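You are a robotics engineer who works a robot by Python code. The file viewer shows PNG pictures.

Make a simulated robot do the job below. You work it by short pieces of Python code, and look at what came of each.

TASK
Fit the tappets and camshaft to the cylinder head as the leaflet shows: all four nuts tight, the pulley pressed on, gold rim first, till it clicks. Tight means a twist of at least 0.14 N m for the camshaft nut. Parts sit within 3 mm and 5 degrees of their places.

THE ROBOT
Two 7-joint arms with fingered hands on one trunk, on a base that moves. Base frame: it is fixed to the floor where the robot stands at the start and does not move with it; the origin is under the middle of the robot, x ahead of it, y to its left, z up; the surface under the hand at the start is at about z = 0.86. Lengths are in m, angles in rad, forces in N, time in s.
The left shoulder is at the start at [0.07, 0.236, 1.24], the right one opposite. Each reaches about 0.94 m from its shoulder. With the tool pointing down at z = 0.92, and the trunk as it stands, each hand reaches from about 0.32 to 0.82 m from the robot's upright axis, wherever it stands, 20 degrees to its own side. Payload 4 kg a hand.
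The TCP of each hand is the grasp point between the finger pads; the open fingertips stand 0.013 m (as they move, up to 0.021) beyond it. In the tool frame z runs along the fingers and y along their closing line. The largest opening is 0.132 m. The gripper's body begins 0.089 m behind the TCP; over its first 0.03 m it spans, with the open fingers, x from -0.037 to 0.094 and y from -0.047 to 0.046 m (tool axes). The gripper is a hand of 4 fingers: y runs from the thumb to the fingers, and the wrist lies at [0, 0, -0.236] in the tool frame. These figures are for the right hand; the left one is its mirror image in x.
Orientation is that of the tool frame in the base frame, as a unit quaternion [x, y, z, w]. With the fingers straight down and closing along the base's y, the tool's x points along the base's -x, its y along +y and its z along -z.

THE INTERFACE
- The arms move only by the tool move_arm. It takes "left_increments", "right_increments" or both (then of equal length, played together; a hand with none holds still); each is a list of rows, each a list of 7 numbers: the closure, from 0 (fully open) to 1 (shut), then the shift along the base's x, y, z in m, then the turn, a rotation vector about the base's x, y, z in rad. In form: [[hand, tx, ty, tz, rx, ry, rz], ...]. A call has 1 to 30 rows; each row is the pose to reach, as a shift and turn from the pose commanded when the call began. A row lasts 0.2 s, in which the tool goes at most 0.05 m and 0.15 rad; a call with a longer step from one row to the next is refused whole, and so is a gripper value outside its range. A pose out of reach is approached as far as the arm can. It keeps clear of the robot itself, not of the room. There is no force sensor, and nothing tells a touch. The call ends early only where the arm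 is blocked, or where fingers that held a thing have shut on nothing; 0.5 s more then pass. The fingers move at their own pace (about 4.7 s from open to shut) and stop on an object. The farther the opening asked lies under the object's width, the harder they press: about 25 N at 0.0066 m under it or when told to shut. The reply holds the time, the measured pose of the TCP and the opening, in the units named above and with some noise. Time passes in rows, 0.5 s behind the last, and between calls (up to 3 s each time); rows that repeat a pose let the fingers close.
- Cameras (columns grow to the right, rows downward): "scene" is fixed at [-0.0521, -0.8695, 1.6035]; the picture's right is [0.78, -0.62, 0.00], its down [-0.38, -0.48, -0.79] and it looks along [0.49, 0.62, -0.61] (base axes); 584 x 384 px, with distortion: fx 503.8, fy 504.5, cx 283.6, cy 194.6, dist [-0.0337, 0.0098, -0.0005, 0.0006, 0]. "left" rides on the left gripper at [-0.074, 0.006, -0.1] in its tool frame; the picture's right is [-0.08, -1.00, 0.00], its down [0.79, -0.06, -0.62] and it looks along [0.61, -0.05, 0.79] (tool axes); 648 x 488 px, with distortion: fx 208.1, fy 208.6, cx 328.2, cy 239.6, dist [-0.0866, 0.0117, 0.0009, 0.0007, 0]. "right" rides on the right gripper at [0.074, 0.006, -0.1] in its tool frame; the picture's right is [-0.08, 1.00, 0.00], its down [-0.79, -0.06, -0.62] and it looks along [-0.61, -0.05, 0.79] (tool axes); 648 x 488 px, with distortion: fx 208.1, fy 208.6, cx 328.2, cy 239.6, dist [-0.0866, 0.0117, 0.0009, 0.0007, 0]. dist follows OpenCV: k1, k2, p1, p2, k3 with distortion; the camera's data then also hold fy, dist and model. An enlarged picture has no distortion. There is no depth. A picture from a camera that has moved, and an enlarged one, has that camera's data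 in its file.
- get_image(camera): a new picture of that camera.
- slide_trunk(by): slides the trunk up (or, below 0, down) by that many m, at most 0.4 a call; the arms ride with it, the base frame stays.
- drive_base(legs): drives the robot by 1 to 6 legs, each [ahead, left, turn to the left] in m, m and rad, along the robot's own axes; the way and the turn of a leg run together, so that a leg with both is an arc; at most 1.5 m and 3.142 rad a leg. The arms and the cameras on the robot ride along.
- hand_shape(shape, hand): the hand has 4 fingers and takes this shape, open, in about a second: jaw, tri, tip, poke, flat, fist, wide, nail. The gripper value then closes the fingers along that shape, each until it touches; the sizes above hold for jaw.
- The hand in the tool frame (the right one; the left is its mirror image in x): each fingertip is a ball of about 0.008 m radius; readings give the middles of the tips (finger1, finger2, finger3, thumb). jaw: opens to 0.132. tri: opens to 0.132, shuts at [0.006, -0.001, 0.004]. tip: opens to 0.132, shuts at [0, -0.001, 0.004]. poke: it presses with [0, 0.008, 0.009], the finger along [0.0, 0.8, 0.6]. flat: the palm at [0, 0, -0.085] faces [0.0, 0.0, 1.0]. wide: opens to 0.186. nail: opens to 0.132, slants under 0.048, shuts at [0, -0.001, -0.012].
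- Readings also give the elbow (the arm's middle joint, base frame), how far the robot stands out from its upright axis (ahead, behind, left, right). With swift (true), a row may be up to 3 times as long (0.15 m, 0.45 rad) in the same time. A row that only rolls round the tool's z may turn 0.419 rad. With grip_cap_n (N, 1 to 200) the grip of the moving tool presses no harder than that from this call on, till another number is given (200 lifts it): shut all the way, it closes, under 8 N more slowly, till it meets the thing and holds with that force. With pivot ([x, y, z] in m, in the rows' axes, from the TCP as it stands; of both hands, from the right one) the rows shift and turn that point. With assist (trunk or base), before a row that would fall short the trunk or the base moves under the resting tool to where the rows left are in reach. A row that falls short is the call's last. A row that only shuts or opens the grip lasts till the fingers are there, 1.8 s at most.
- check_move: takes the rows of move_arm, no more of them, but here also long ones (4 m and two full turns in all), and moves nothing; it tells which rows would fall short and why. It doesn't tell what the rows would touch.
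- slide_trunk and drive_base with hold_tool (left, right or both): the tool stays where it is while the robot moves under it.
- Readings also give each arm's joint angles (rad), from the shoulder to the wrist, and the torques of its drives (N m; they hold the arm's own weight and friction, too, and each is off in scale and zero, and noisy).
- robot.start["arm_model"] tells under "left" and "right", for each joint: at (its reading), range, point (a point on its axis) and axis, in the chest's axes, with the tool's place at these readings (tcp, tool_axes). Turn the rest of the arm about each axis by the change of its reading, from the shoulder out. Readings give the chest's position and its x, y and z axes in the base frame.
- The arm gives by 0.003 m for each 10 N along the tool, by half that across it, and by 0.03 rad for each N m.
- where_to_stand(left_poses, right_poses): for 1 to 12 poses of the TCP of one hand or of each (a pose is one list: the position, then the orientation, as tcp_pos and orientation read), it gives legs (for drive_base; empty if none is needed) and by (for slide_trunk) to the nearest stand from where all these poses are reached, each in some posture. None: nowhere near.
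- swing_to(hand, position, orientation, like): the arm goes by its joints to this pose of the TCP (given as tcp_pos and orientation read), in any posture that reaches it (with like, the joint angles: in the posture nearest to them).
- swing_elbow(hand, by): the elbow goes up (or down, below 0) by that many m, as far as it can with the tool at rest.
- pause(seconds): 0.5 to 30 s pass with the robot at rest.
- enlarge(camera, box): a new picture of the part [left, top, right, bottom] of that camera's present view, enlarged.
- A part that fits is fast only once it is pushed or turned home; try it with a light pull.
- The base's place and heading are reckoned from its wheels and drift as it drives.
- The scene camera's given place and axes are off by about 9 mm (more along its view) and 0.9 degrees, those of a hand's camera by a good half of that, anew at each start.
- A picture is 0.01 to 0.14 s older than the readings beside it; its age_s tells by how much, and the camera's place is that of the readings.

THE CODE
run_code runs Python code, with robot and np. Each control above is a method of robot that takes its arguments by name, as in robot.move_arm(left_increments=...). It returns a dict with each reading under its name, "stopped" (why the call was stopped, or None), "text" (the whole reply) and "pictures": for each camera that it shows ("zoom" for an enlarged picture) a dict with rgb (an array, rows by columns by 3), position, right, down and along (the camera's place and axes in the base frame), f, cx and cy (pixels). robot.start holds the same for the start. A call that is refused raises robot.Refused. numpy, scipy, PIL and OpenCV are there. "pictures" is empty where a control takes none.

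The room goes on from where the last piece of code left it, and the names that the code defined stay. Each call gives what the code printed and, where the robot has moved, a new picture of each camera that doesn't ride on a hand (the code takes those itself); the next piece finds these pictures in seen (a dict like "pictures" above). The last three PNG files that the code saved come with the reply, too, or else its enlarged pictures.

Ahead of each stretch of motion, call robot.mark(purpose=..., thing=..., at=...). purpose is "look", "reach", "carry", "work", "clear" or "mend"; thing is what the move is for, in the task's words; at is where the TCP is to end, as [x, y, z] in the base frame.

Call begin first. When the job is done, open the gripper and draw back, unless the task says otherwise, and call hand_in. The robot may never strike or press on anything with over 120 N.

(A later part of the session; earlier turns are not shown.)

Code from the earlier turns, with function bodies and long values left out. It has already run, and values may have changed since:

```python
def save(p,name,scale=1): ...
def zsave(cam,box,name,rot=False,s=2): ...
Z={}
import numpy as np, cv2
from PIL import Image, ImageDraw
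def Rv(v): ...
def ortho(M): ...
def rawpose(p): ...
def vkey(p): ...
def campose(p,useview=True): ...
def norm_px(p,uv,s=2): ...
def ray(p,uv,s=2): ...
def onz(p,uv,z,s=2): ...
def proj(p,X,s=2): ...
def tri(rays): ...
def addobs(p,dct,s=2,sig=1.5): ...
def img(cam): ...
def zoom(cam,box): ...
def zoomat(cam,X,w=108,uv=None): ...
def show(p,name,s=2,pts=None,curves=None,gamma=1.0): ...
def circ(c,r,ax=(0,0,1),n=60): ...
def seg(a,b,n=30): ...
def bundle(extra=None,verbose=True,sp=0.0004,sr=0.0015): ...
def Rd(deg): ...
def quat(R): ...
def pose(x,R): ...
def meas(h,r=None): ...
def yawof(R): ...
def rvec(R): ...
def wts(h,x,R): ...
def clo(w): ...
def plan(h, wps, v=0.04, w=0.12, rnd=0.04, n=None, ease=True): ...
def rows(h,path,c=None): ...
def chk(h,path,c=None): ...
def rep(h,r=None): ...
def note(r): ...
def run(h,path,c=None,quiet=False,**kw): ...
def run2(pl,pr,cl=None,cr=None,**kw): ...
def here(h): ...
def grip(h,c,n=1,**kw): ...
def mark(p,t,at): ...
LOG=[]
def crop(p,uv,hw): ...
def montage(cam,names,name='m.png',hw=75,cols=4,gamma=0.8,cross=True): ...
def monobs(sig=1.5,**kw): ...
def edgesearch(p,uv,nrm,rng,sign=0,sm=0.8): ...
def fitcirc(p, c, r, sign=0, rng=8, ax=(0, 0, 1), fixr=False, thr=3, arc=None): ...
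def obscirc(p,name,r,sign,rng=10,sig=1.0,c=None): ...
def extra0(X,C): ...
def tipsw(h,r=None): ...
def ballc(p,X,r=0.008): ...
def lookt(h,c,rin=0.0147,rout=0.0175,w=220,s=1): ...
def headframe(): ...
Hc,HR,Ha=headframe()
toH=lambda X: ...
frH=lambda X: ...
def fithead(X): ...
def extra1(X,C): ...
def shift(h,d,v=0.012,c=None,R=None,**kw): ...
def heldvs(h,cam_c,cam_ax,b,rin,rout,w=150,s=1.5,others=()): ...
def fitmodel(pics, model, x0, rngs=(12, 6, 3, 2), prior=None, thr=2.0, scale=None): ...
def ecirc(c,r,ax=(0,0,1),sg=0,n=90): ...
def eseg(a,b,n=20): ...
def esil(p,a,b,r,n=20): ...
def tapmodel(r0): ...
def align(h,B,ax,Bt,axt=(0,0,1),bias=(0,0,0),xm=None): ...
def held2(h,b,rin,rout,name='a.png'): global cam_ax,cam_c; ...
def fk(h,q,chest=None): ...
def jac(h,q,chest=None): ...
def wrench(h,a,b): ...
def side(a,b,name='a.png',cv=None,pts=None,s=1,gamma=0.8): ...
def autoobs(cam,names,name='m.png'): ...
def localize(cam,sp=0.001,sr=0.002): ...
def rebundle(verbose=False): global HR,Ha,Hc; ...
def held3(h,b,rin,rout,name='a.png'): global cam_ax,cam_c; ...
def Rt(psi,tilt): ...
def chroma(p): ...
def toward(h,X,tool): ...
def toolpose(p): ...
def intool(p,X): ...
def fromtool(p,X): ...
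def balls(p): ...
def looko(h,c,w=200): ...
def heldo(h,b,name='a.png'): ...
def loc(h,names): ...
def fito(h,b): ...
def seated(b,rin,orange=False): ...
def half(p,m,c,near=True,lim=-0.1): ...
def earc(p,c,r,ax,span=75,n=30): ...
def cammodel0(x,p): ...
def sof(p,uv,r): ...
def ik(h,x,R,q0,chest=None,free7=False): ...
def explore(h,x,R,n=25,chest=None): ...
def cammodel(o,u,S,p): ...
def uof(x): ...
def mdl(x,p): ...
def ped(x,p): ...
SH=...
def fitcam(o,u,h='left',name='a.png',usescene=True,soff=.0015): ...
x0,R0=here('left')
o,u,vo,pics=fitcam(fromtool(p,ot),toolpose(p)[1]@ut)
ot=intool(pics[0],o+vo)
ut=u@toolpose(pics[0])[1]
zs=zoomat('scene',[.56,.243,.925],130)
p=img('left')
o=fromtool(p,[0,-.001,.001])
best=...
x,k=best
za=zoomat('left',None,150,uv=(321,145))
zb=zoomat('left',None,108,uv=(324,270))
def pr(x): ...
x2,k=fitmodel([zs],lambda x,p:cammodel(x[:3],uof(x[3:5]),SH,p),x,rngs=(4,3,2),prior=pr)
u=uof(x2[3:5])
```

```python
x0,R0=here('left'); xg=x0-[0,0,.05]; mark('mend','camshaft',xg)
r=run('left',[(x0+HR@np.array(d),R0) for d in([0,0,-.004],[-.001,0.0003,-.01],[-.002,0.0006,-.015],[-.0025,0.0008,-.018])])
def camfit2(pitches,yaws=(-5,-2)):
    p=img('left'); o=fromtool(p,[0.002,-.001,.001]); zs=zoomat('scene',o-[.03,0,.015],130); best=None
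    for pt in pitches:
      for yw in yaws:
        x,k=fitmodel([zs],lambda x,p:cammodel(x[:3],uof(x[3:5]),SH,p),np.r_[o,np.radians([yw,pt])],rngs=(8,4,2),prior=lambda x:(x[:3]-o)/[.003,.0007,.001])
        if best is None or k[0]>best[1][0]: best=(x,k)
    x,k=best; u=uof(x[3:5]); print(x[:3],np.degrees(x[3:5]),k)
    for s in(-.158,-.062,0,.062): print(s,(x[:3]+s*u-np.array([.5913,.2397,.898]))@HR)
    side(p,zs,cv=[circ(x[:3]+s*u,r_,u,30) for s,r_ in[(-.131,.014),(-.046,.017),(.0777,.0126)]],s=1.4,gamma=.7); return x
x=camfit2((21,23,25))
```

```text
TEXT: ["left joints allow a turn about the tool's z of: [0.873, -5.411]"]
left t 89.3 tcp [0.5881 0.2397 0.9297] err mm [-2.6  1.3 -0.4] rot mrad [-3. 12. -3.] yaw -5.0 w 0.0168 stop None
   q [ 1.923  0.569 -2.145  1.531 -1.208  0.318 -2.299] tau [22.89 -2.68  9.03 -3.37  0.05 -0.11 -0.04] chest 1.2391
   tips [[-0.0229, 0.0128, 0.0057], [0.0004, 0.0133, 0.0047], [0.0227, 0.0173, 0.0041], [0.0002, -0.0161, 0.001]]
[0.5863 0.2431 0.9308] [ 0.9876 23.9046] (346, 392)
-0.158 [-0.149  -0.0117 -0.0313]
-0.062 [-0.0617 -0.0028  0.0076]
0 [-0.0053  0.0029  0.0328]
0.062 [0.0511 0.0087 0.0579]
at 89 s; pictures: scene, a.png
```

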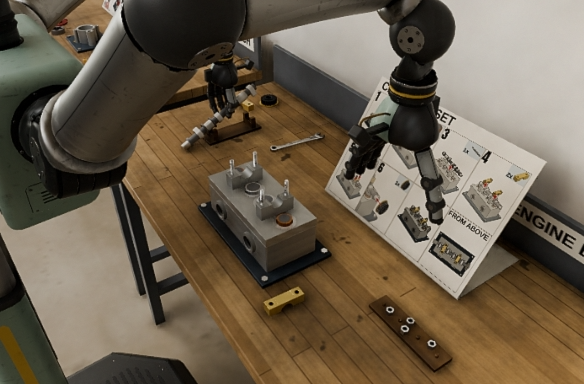

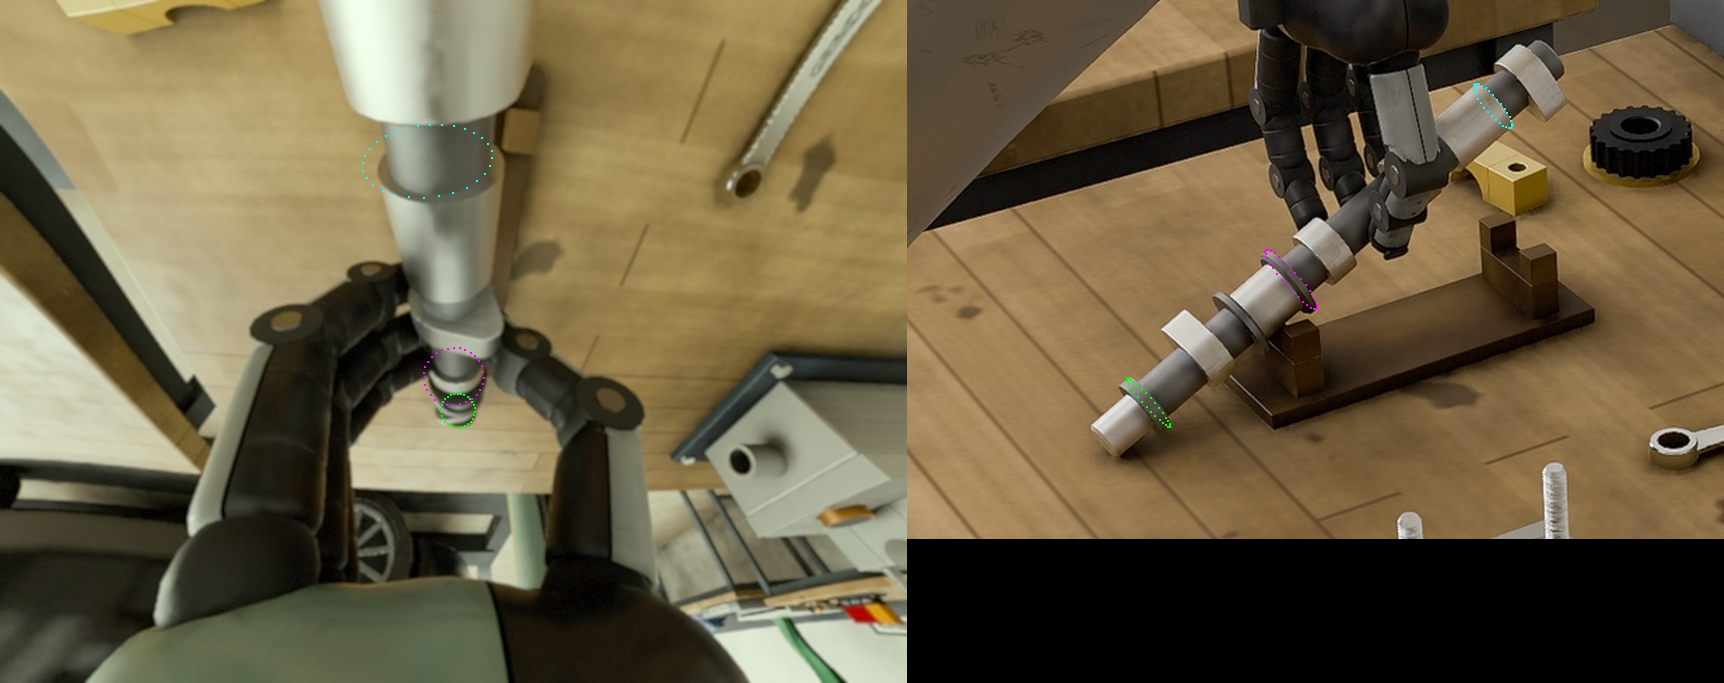

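```python
x0,R0=here('left')
r=run('left',[(x0+HR@np.array(d),Rd(-4.85+a)) for d,a in(([0,-.0005,-.002],-1.8),([0,-.001,-.006],-3.5),([.001,-.001,-.011],-4),([.002,-.001,-.016],-4),([.003,-.001,-.02],-4))])
p=img('left'); o,u,vo,pics=fitcam(fromtool(p,[0.002,-.001,.001]),uof(np.radians([-4.8,11.5])))
for s in(-.158,-.062,0,.062): print(s,(o+s*u-np.array([.5913,.2397,.898]))@HR)
show(p,'b.png',1.5,gamma=.8)
```

```text
TEXT: ["left joints allow a turn about the tool's z of: [0.698, -5.411]"]
left t 90.8 tcp [0.5923 0.2384 0.9092] err mm [-1.3  1.2 -0.9] rot mrad [ 4. -0.  4.] yaw -8.6 w 0.0156 stop None
   q [ 1.892  0.559 -2.159  1.525 -1.169  0.281 -2.347] tau [22.69 -1.87  9.3  -2.51 -0.21  0.13 -0.01] chest 1.239
   tips [[-0.0227, 0.0085, 0.0029], [-0.0004, 0.0089, 0.0025], [0.0227, 0.0173, 0.0041], [0.0006, -0.0133, 0.0014]]
cam [0.5869 0.2349 0.9134] [-3.7719 12.6456] view off [-0.0006  3.5801 -2.1181] (222, 353)
-0.158 [-0.1581 -0.008  -0.0192]
-0.062 [-0.0645 -0.0063  0.0018]
0 [-0.004  -0.0052  0.0154]
0.062 [ 0.0565 -0.0041  0.029 ]
at 91 s; pictures: scene, a.png, b.png
```

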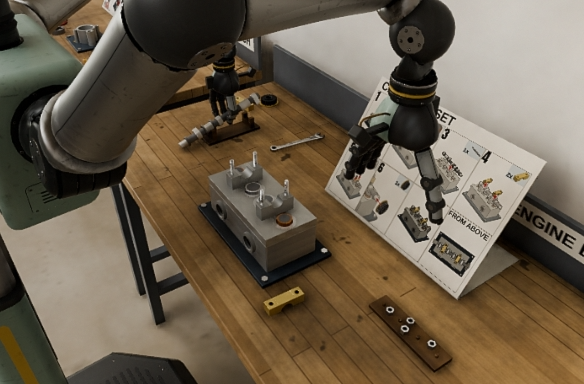

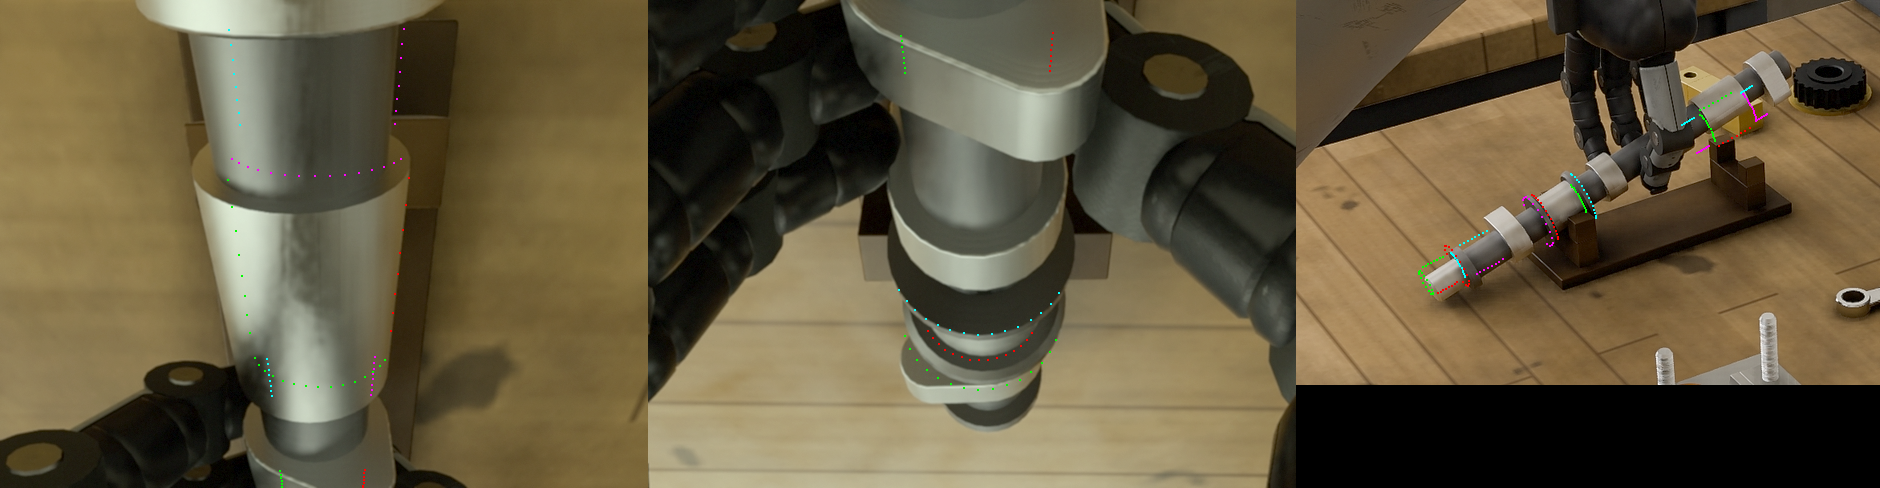

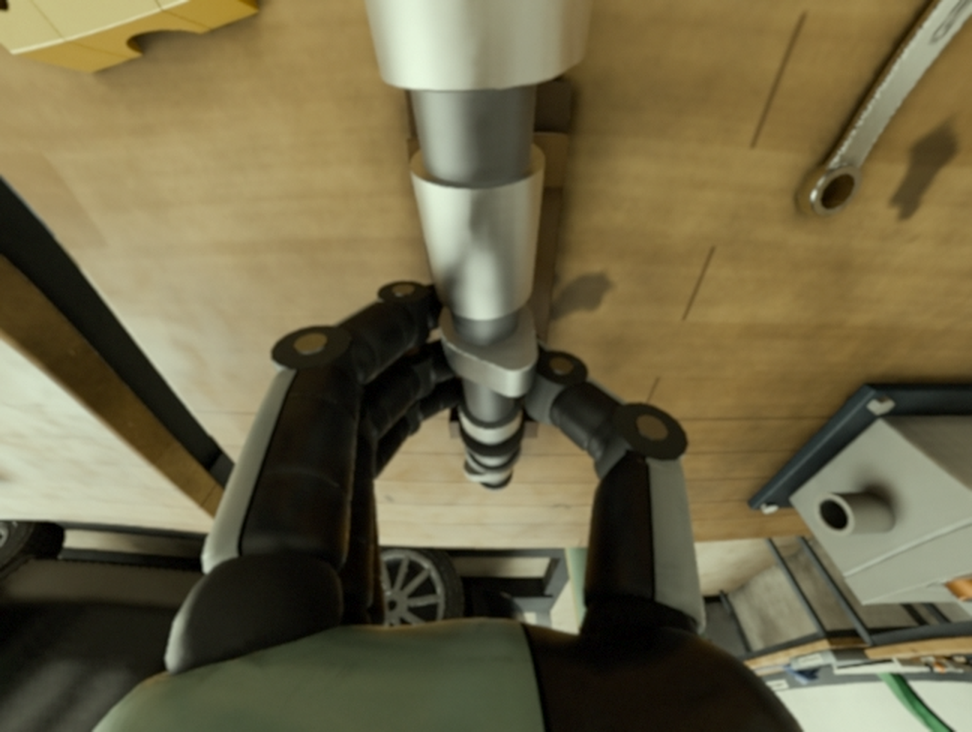

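```python
o,u,vo,pics=fitcam(np.array([.589,.2405,.9165]),uof(np.radians([-3.5,16])))
o,u,vo,pics=fitcam(o,u)
for s in(-.158,-.062,0,.062): print(s,(o+s*u-np.array([.5913,.2397,.898]))@HR)
print(intool(pics[0],o+vo))
```

```text
cam [0.5882 0.2409 0.9169] [-2.8549 17.1013] view off [ 1.1421 -1.8942  1.0226] (472, 566)
cam [0.5883 0.241  0.9168] [-2.8775 17.1579] view off [-0.9403 -1.9736 -0.078 ] (503, 613)
-0.158 [-0.154  -0.004  -0.0278]
-0.062 [-0.0624 -0.0009  0.0005]
0 [-0.0031  0.0011  0.0188]
0.062 [0.0561 0.0031 0.0371]
[ 0.0034 -0.0008 -0.0056]
at 91 s; pictures: a.png
```

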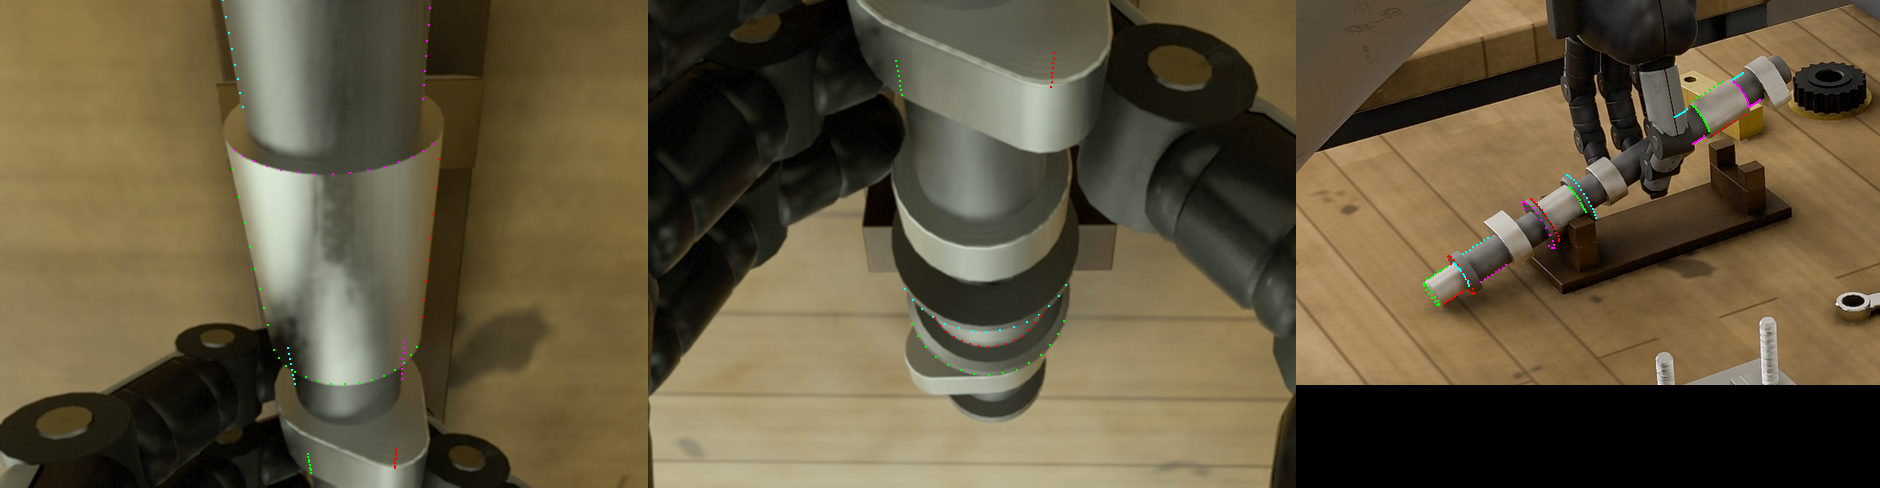

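```python
x0,R0=here('left')
r=run('left',[(x0+HR@np.array(d),Rd(-4.85+a)) for d,a in(([.0007,-.0006,-.003],-3.8),([.0015,-.0012,-.008],-3),([.002,-.0014,-.013],-2.2),([.0023,-.0014,-.017],-1.6),([.0023,-.0014,-.019],-1.4))])
o,u,vo,pics=fitcam(np.array([.591,.240,.900]),uof(np.radians([-4.5,1.5])))
for s in(-.158,-.062,0,.062): print(s,(o+s*u-np.array([.5913,.2397,.898]))@HR)
print(intool(pics[0],o+vo))
```

```text
TEXT: ["left joints allow a turn about the tool's z of: [0.873, -5.411]"]
left t 92.1 tcp [0.5945 0.2369 0.8916] err mm [-1.2  1.3  0.5] rot mrad [-2.  0. -5.] yaw -6.5 w 0.0057 stop None
   q [ 1.85   0.55  -2.157  1.499 -1.145  0.264 -2.32 ] tau [22.82 -2.54  9.99 -2.76  0.08  0.11  0.03] chest 1.2391
   tips [[-0.0229, 0.0041, 0.0025], [-0.0002, 0.0071, 0.004], [0.0229, 0.0107, 0.0027], [0.0, -0.0044, 0.0006]]
cam [0.5897 0.2424 0.9017] [-3.3251  0.6907] view off [ 2.107  -2.9269 -0.7859] (141, 282)
-0.158 [-0.1598 -0.0016  0.0018]
-0.062 [-0.0638  0.0009  0.0029]
0 [-0.0019  0.0025  0.0037]
0.062 [0.0601 0.0042 0.0044]
[ 0.0018  0.0014 -0.0081]
at 92 s; pictures: scene, a.png
```

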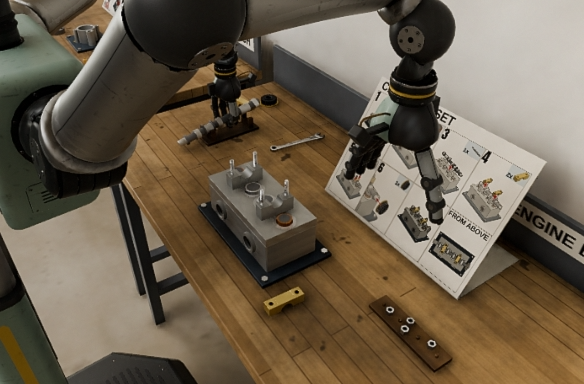

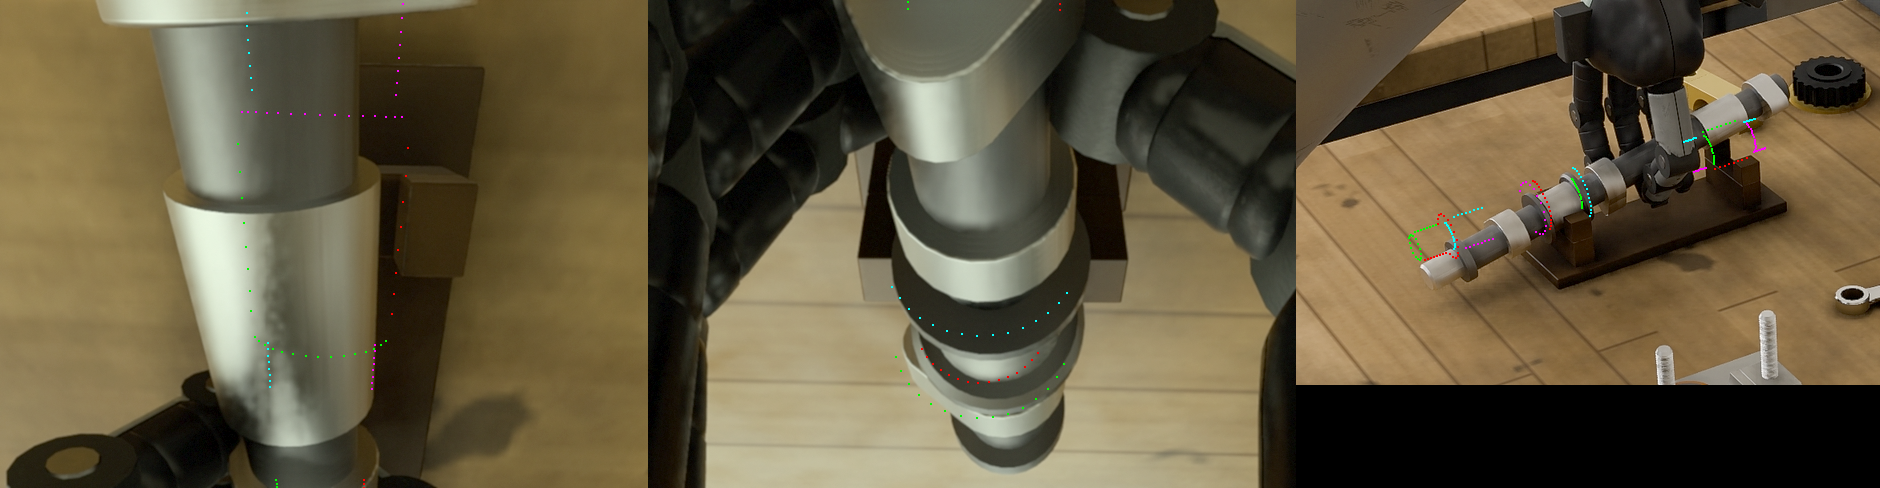

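```python
o,u,vo,pics=fitcam(np.array([.590,.243,.907]),uof(np.radians([-1,8.5])))
o,u,vo,pics=fitcam(o,u)
for s in(-.158,-.062,0,.062): print(s,(o+s*u-np.array([.5913,.2397,.898]))@HR)
print(intool(pics[0],o+vo))
zs=zoomat('scene',o+.01*u,97); show(zs,'b.png',2,gamma=.6)
```

```text
cam [0.5896 0.2454 0.9069] [-0.5319 10.0795] view off [ 2.2957 -3.8834  3.5026] (400, 476)
cam [0.5885 0.2437 0.908 ] [-0.2368  9.8875] view off [-0.0503  0.6574 -1.9933] (385, 459)
-0.158 [-0.1583 -0.0086 -0.0172]
-0.062 [-0.064  -0.0011 -0.0007]
0 [-0.0031  0.0038  0.01  ]
0.062 [0.0577 0.0087 0.0206]
[ 0.0057  0.0059 -0.0132]
at 92 s; pictures: a.png, b.png
```

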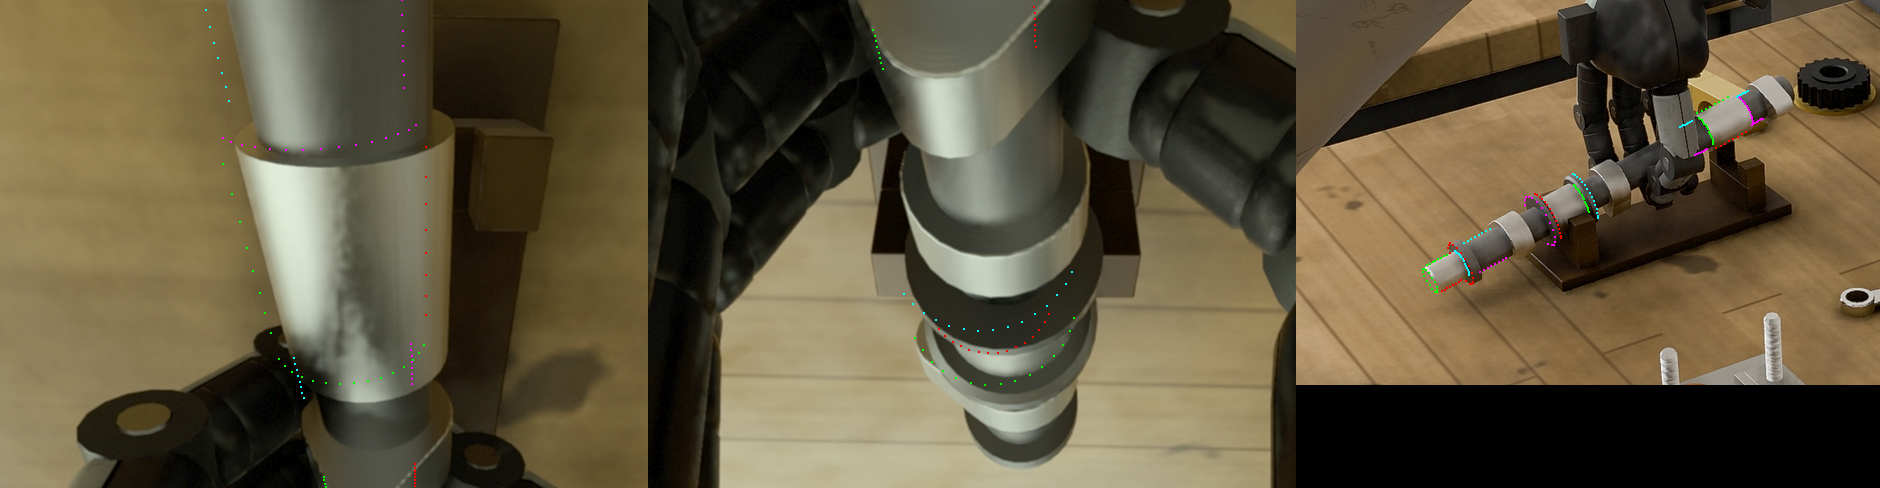

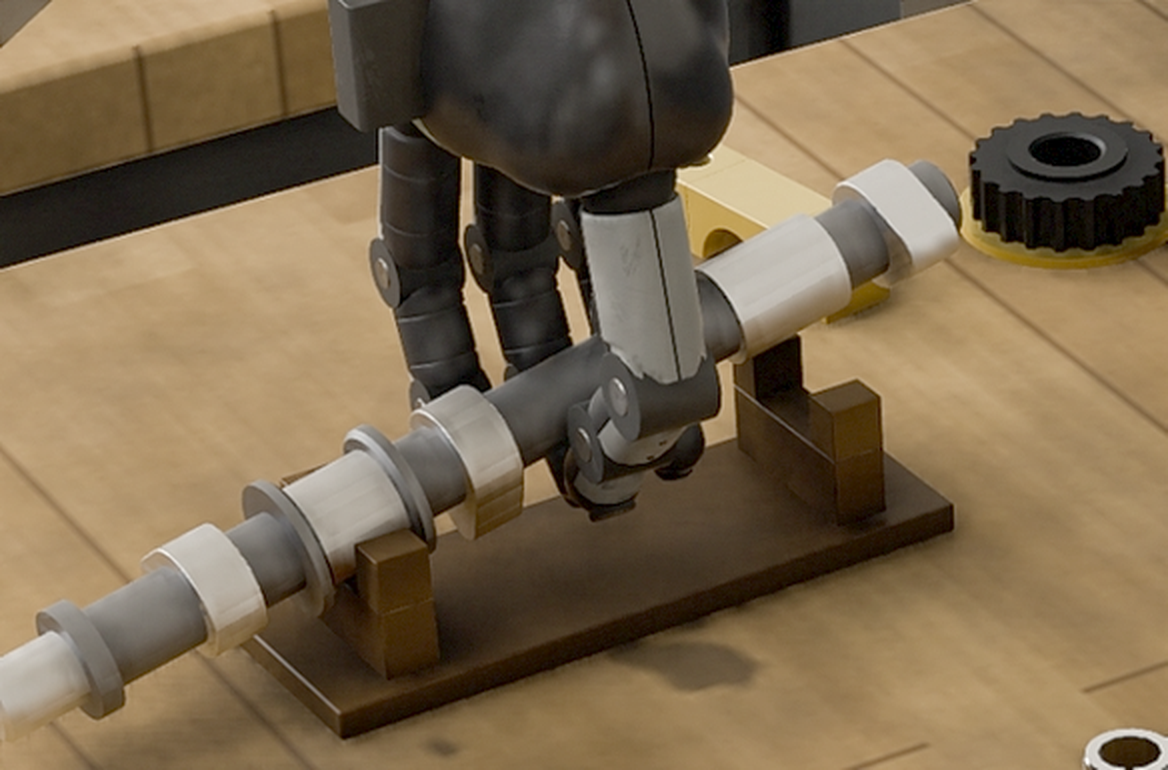

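```python
x0,R0=here('left')
r=run('left',[(x0+HR@np.array(d),R0) for d in([0,-.002,-.001],[0,-.0038,-.003],[0,-.0038,-.006])])
o,u,vo,pics=fitcam(np.array([.589,.240,.902]),uof(np.radians([-4.3,4])),soff=.001)
for s in(-.062,0,.062): print(s,(o+s*u-np.array([.5913,.2397,.898]))@HR)
```

```text
TEXT: ["left joints allow a turn about the tool's z of: [0.873, -5.411]"]
left t 93.2 tcp [0.5944 0.2317 0.8859] err mm [-1.  -0.1  0.8] rot mrad [-2. -2. -5.] yaw -6.5 w 0.0029 stop None
   q [ 1.838  0.545 -2.157  1.497 -1.138  0.255 -2.313] tau [23.6  -1.66  9.86 -2.43  0.01  0.03 -0.07] chest 1.2391
   tips [[-0.0228, 0.0023, 0.0018], [0.0004, 0.0083, 0.0049], [0.0232, 0.0057, 0.0029], [-0.0005, -0.0044, -0.001]]
cam [0.5871 0.2395 0.9047] [-2.6793  6.4056] view off [ 2.5685 -1.9639  1.0271] (421, 533)
-0.062 [-0.0657 -0.0028 -0.0002]
0 [-0.0041 -0.0006  0.0067]
0.062 [0.0574 0.0017 0.0136]
at 93 s; pictures: scene, a.png
```

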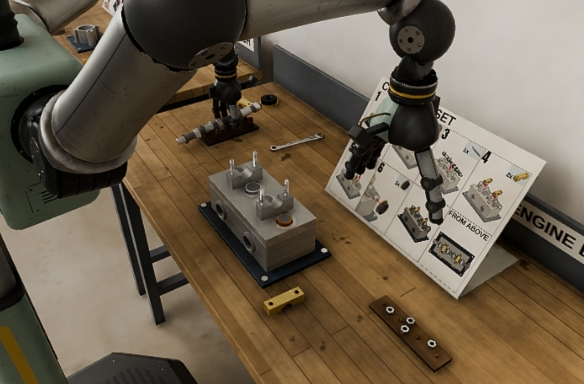

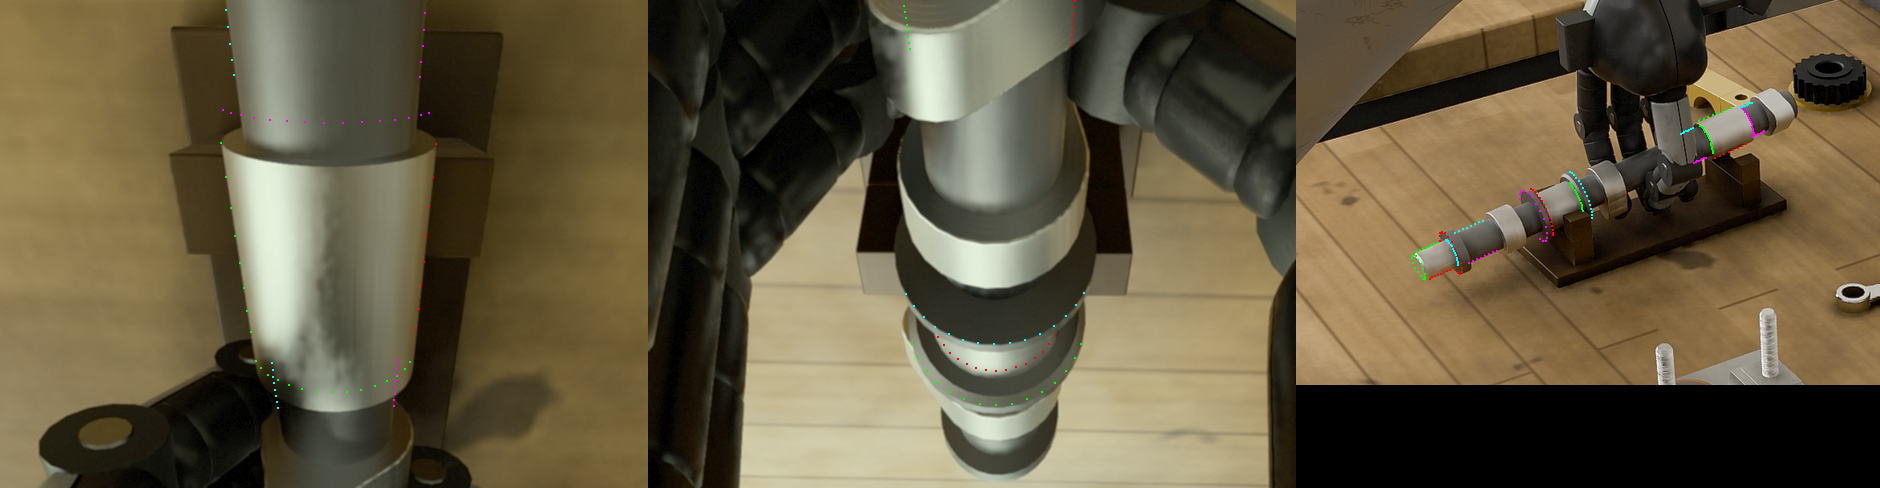

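```python
x0,R0=here('left')
r=run('left',[(x0+[0,.0003,-.001],R0),(x0+[0,.0006,-.0015],R0),(x0+[0,.001,-.0015],R0),(x0+[0,.001,-.0015],R0)],[clo(.008),clo(.014),clo(.02),clo(.05)])
o,u,vo,pics=fitcam(np.array([.589,.2397,.898]),uof(np.radians([-4.8,0])),soff=.001)
for s in(-.062,0,.062): print(s,(o+s*u-np.array([.5913,.2397,.898]))@HR)
zs=zoomat('scene',o-.02*u,105); show(zs,'b.png',2,gamma=.6)
```

```text
TEXT: ["left joints allow a turn about the tool's z of: [0.873, -5.411]"]
left t 95.7 tcp [0.5942 0.2345 0.8836] err mm [-1.2  1.7  0. ] rot mrad [-2.  0. -3.] yaw -6.4 w 0.0495 stop None
   q [ 1.833  0.545 -2.159  1.492 -1.136  0.255 -2.314] tau [20.37 -1.39  7.96 -2.01 -0.17  0.02 -0.07] chest 1.2382
   tips [[-0.0227, 0.033, 0.0046], [-0.0009, 0.0338, 0.0053], [0.023, 0.0327, 0.0053], [0.0003, -0.0344, 0.003]]
cam [0.5893 0.2404 0.8969] [-2.8001  0.1628] view off [-1.667  -2.8069 -0.0445] (469, 572)
-0.062 [-0.0641 -0.0017 -0.0013]
0 [-0.0021  0.0005 -0.0011]
0.062 [ 0.0599  0.0027 -0.001 ]
at 96 s; pictures: scene, a.png, b.png
```

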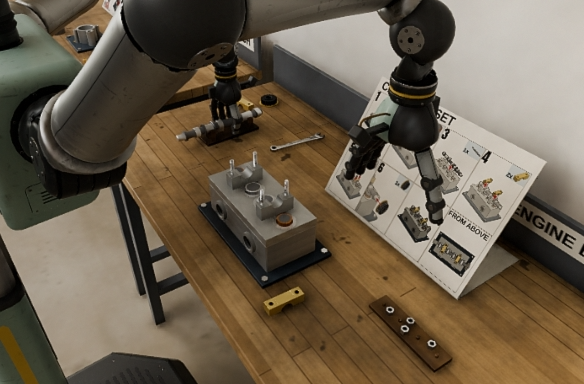

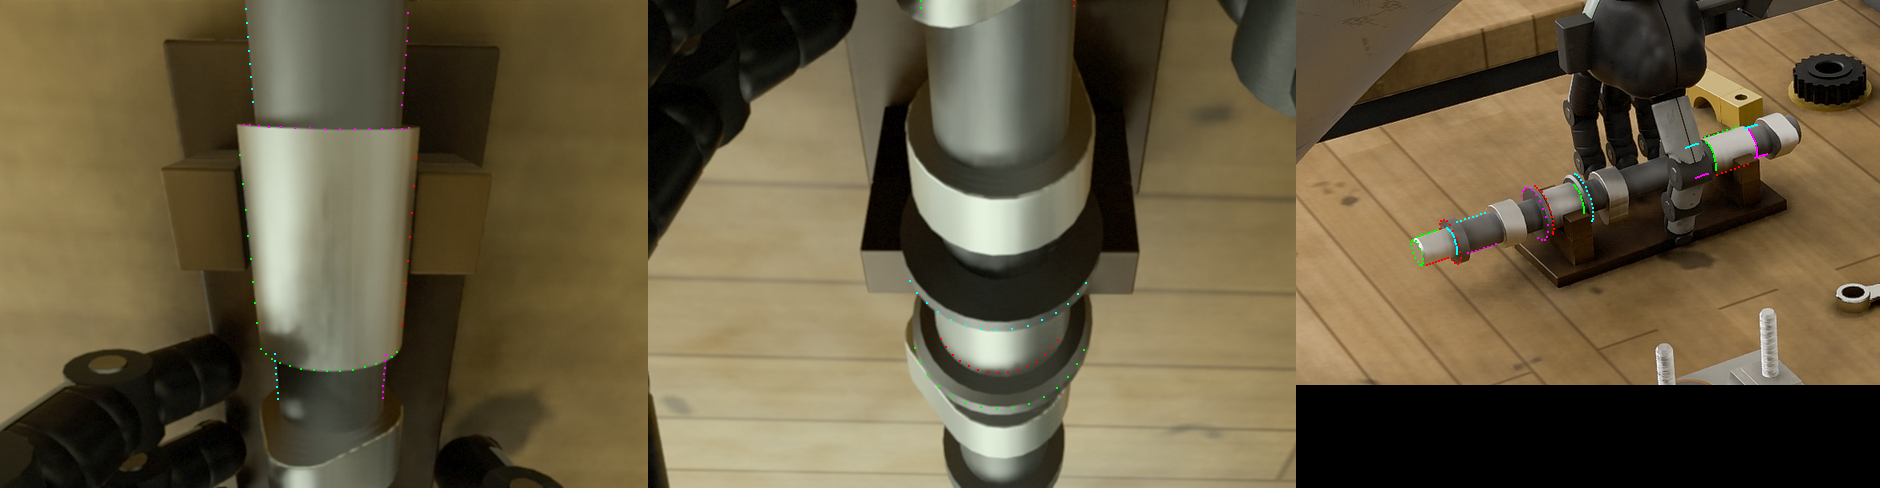

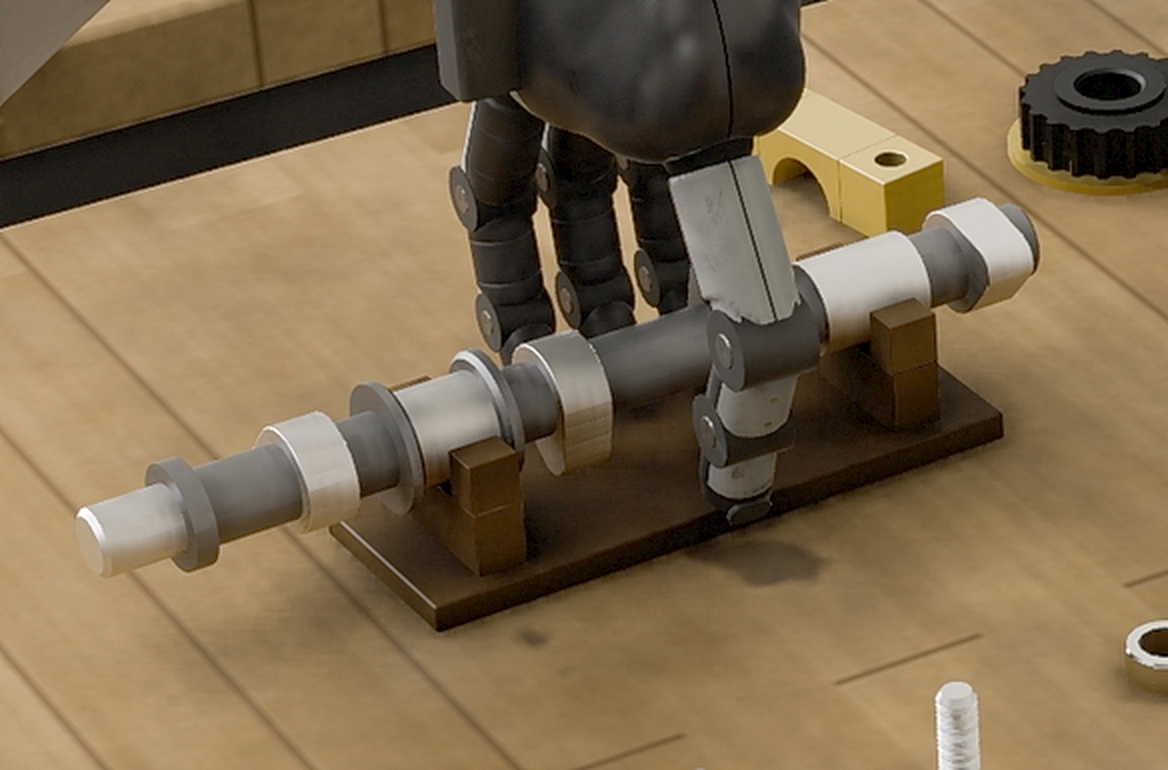

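```python
def lobe(c,u,ang,rb=.013,d=.014,rn=.006,n=48):
    # ang: nose direction, from up, positive about u
    e1=np.array([0,0,1.]); e1=e1-u*(u@e1); e1/=np.linalg.norm(e1); e2=np.cross(u,e1); b=np.arccos((rb-rn)/d)
    A=np.linspace(b,2*np.pi-b,n//2); P=[np.c_[rb*np.cos(A),rb*np.sin(A)]]
    P.append(np.linspace([rb*np.cos(b),-rb*np.sin(b)],[d+rn*np.cos(b),-rn*np.sin(b)],10)[1:-1])
    A=np.linspace(-b,b,10); P.append(np.c_[d+rn*np.cos(A),rn*np.sin(A)])
    P.append(np.linspace([d+rn*np.cos(b),rn*np.sin(b)],[rb*np.cos(b),rb*np.sin(b)],10)[1:-1]); P=np.concatenate(P)
    a1=np.cos(ang)*e1+np.sin(ang)*e2; a2=np.cross(u,a1); C=c+np.outer(P[:,0],a1)+np.outer(P[:,1],a2); T=np.roll(C,-1,0)-np.roll(C,1,0)
    return (C,T/np.linalg.norm(T,axis=1)[:,None],0)
LOB=[(.098,90),(.026,0),(-.026,180),(-.098,-90)]
def lobes(o,u,roll,sh=(.013,.014,.006),which=(0,1,2,3)):
    return [lobe(o+(LOB[i][0]+e)*u,u,roll+np.radians(LOB[i][1]),*sh) for i in which for e in(-.006,.006)]
def fitroll(p,o,u,r0,which=(0,1,2,3),free=False,sh=None):
    sh=np.array(LSH if sh is None else sh); best=None
    x,k=fitmodel([p],lambda x,p:cammodel(x[:3],uof(x[3:5]),SH,p),np.r_[o,np.arctan2(u[1],u[0]),np.arcsin(u[2])],rngs=(6,3,2),prior=lambda x:np.r_[(x[:3]-o)/.002,(x[4]-np.arcsin(u[2]))/.003]); o=x[:3];u=uof(x[3:5])
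    for dr in(-12,0,12):
        x,k=fitmodel([p],lambda x,p:lobes(o,u,x[0],x[1:],which),np.r_[np.radians(r0+dr),sh],rngs=(5,3,2),prior=lambda x:(x[1:]-sh)/(.001 if free else .00002),scale=[.02,1e-3,1e-3,1e-3])
        if best is None or k[0]>best[1][0]: best=(x,k)
    x,k=best; print('roll',np.degrees(x[0]).round(1),x[1:],k)
    return x,show(p,None,2,curves=[m[0] for m in lobes(o,u,x[0],x[1:],which)],gamma=.6)
LSH=(.013,.014,.006)
x,a=fitroll(Z['s_cam'],np.array([.5913,.2397,.898]),uof(np.radians([-4.85,0])),45,free=True); LSH=x[1:]
x,b=fitroll(zs,o,u,-20,(0,2,3))
M=Image.new('RGB',(1000,800)); M.paste(a.crop((60,220,1060,600)),(0,0)); M.paste(b.crop((60,180,1060,600)),(0,380)); M.save('a.png')
co=o+vo; cu=u
for a in(-35,-45):
    Ra=Rv(cu*np.radians(a))@Rd(-2.8); print(a,chk('left',[(co,Ra),(co+[0,0,.1],Ra)])[:150])
for b in(15,20,25,30):
    Rb=Rv(HR[:,1]*np.radians(b))@Rd(85.2); print(b,chk('left',[(co+[0,0,.15],Rd(0)),(frH([0,-.0215,.105]),Rd(85)),(frH([0,-.0215,.07]),Rb),(frH([0,-.0215,.03]),Rb)])[:150])
```

```text
roll 50.3 [0.0144 0.0124 0.0086] (165, 280)
roll -19.7 [0.0144 0.0124 0.0086] (102, 217)
-35 every row is in reach
-45 every row is in reach
15 left hand would fall short: row 3, 4 (row 3: the arm would meet the robot's body; short by 0.009 m and 0.07 rad; another posture of the arm reaches th
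20 left hand would fall short: row 3, 4 (row 3: the arm would meet the robot's body; short by 0.017 m and 0.175 rad; no clear posture reaches the last po
25 left hand would fall short: row 3, 4 (row 3: the arm would meet the robot's body; short by 0.022 m and 0.297 rad; no clear posture reaches the last po
30 left hand would fall short: row 3, 4 (row 3: the arm would meet the robot's body; short by 0.026 m and 0.436 rad; the last pose is in reach with the t
at 96 s; pictures: scene, a.png
```

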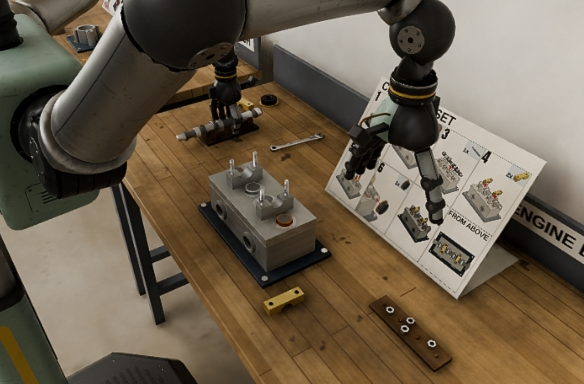

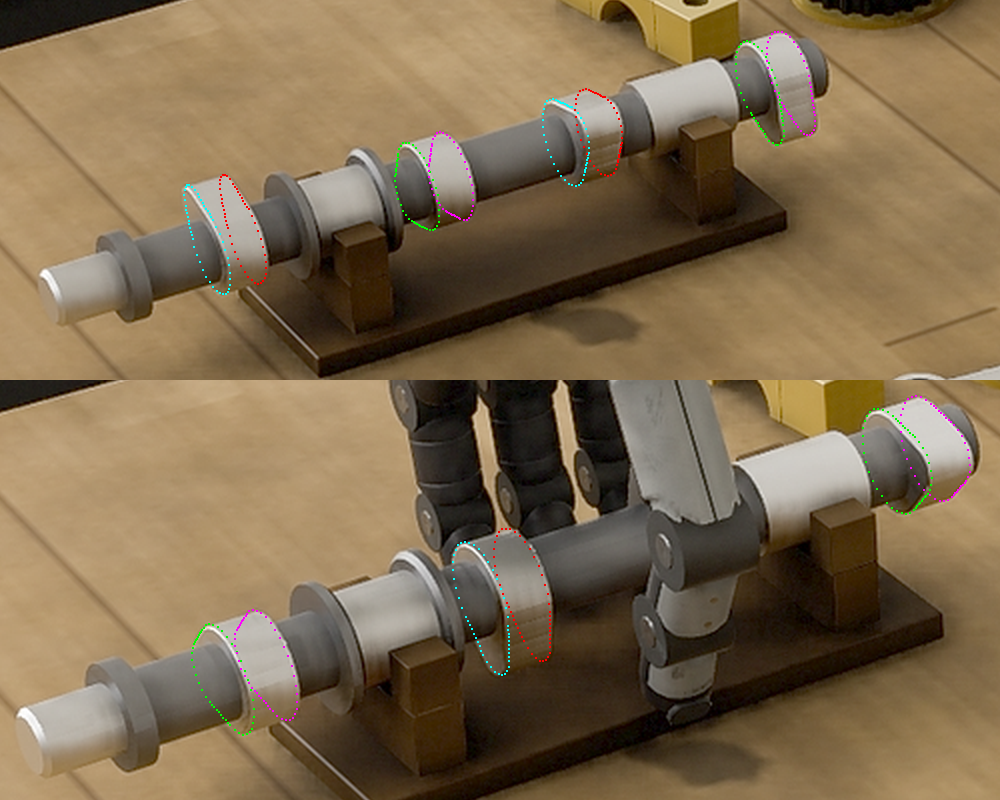

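```python
Ra=Rv(cu*np.radians(-40))@Rd(-2.8); x0,R0=here('left')
A=co-.0112*cu; AT=np.array([0,-.001,.0025])
cur=fromtool(pics[0],AT); bias=fromtool(pics[0],[0,0,0])-x0; print(cur,A,bias)
path=[]
for f,g_ in[(.45,.04),(.85,.18),(1,.37),(1,.56),(1,.75),(1,.92),(1,1)]:
    Ri=Rv(rvec(Ra@R0.T)*g_)@R0; path.append((cur+(A+[0,0,.001]-cur)*f-Ri@AT-bias,Ri))
mark('mend','camshaft',path[-1][0])
r=run('left',path,clo(.04))
o,u,vo,pics=fitcam(co,cu); print(intool(pics[0],o+vo-.0112*u)-AT,u@toolpose(pics[0])[1])
p=img('left'); show(p,'b.png',1.5,gamma=.7)
```

```text
[0.592  0.2339 0.8811] [0.5764 0.2381 0.8968] [-0.0033  0.0021  0.    ]
TEXT: ["left joints allow a turn about the tool's z of: [0.698, -5.76]"]
left t 97.7 tcp [0.5794 0.2396 0.9009] err mm [-0.4  1.2  1.9] rot mrad [-0.  1. -1.] yaw -2.9 w 0.0407 stop None
   q [ 1.66   0.916 -2.004  1.426 -0.827  0.712 -2.513] tau [18.01 -1.79  9.24 -1.23  0.53  0.57 -0.04] chest 1.2382
   tips [[-0.0233, 0.0285, 0.0057], [0.0005, 0.0278, 0.0053], [0.023, 0.0279, 0.005], [0.0, -0.0304, 0.0027]]
cam [0.5886 0.2393 0.8975] [-2.6275  0.0324] view off [-0.5878 -3.1529  1.8689] (454, 564)
[-0.0004 -0.0003  0.0019] [-1.      0.0029 -0.0061]
at 98 s; pictures: scene, a.png, b.png
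```

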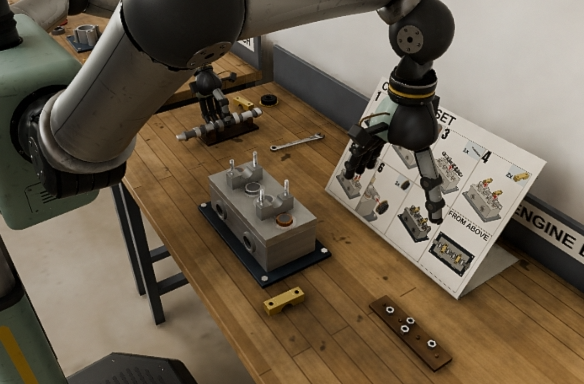

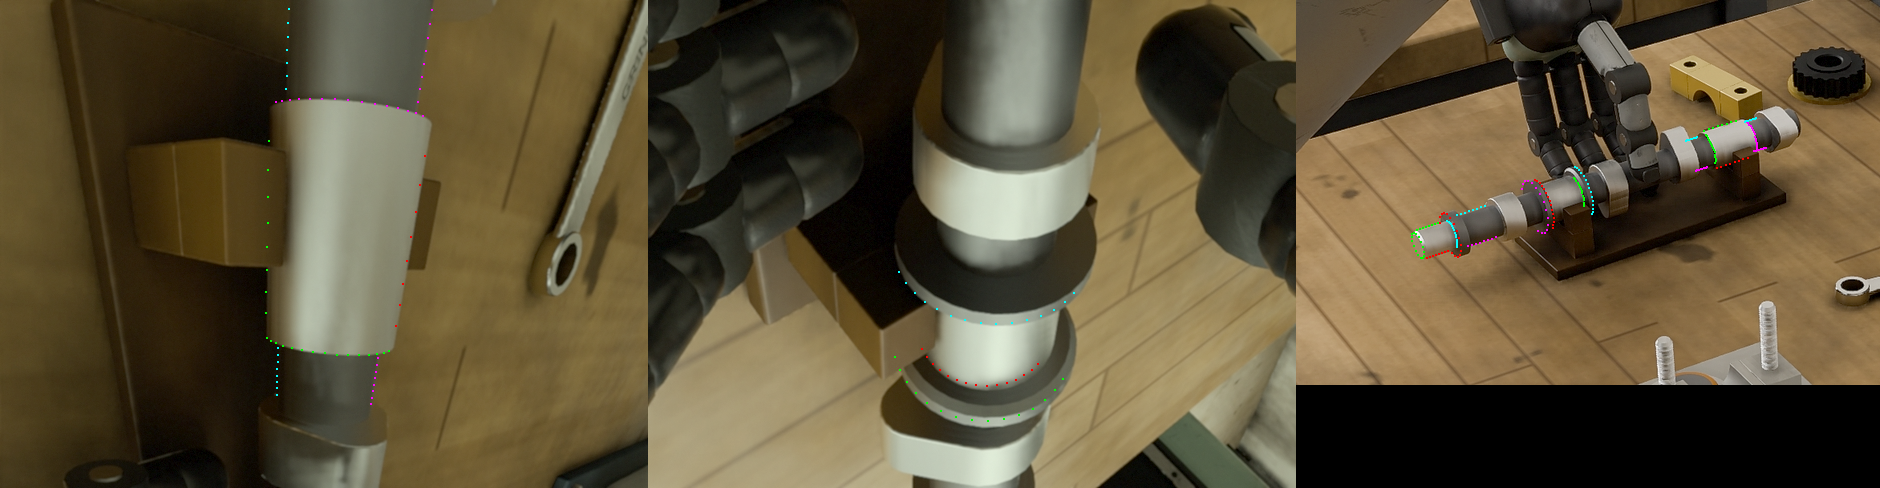

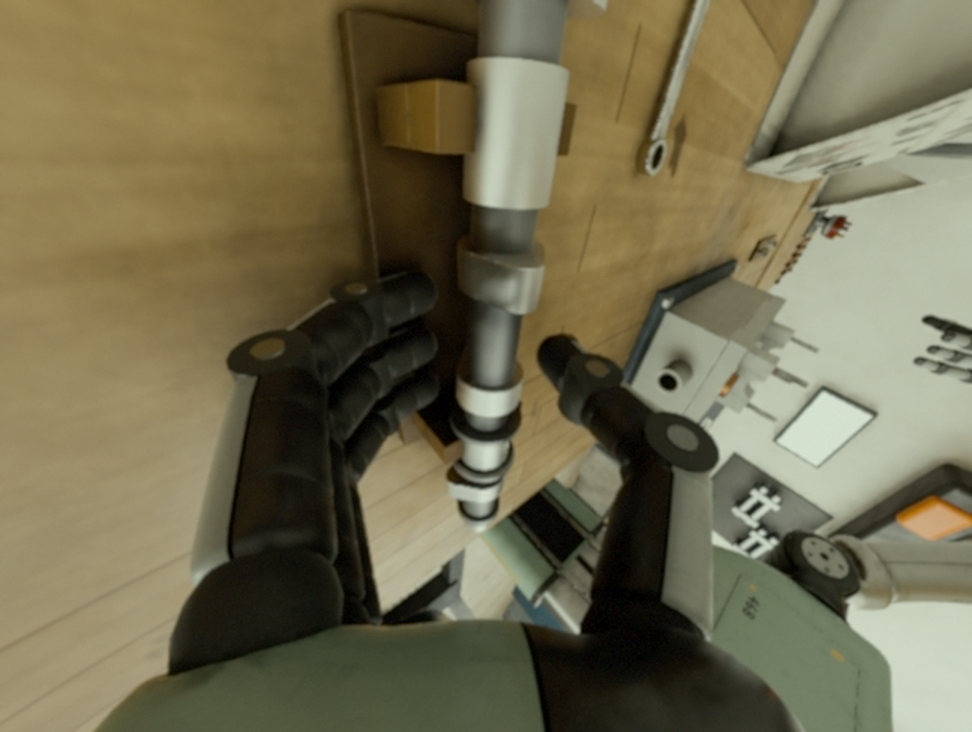

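```python
x0,R0=here('left'); x0=x0+R0@np.array([-.0002,-.0002,.0014])
r=run('left',[(x0,R0),(x0,R0)],[clo(.036),1.0],grip_cap_n=200)
o,u,vo,pics=fitcam(o,u); ot=intool(pics[0],o+vo); ut=u@toolpose(pics[0])[1]; print(ot,ut)
mark('carry','camshaft',frH([0,-.011,.033]))
r=run('left',[(x0+[0,0,dz],R0) for dz in(.002,.005,.009)])
o,u,vo,pics=fitcam(o+[0,0,.007],u); ot=intool(pics[0],o+vo); ut=u@toolpose(pics[0])[1]; print(ot,ut)
```

```text
TEXT: ["left joints allow a turn about the tool's z of: [0.698, -5.76]"]
left t 100.4 tcp [0.5783 0.2393 0.8985] err mm [-1.7  2.   0.4] rot mrad [-0.  3. -1.] yaw -2.9 w 0.0176 stop None
   q [ 1.656  0.913 -2.004  1.424 -0.826  0.71  -2.512] tau [19.22 -1.21  9.66 -2.34  1.13  0.22 -0.09] chest 1.2388
   tips [[-0.0227, 0.0141, 0.0045], [0.0002, 0.014, 0.0056], [0.0231, 0.0183, 0.0053], [-0.0003, -0.0164, 0.0024]]
cam [0.5887 0.2396 0.8976] [-2.6999  0.0473] view off [-0.5752 -2.5688 -0.4431] (479, 580)
[-0.0116 -0.0007  0.0026] [-1.      0.0013 -0.0084]
TEXT: ["left joints allow a turn about the tool's z of: [0.698, -5.76]"]
left t 102.2 tcp [0.5788 0.2387 0.908 ] err mm [-1.2  1.4  0.9] rot mrad [-0.  3. -1.] yaw -2.9 w 0.0168 stop None
   q [ 1.677  0.922 -2.     1.438 -0.843  0.712 -2.506] tau [23.73 -1.75 13.19 -0.99  1.53  1.63  0.03] chest 1.24
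   tips [[-0.0227, 0.0141, 0.0045], [0.0002, 0.014, 0.0056], [0.0235, 0.0182, 0.0055], [-0.0003, -0.0164, 0.0024]]
cam [0.5899 0.2409 0.906 ] [-2.6478  0.6169] view off [-0.898  -3.4362  1.4098] (496, 602)
[-0.0116  0.0001  0.0029] [-0.9999 -0.0052 -0.0161]
at 102 s; pictures: scene, a.png
```

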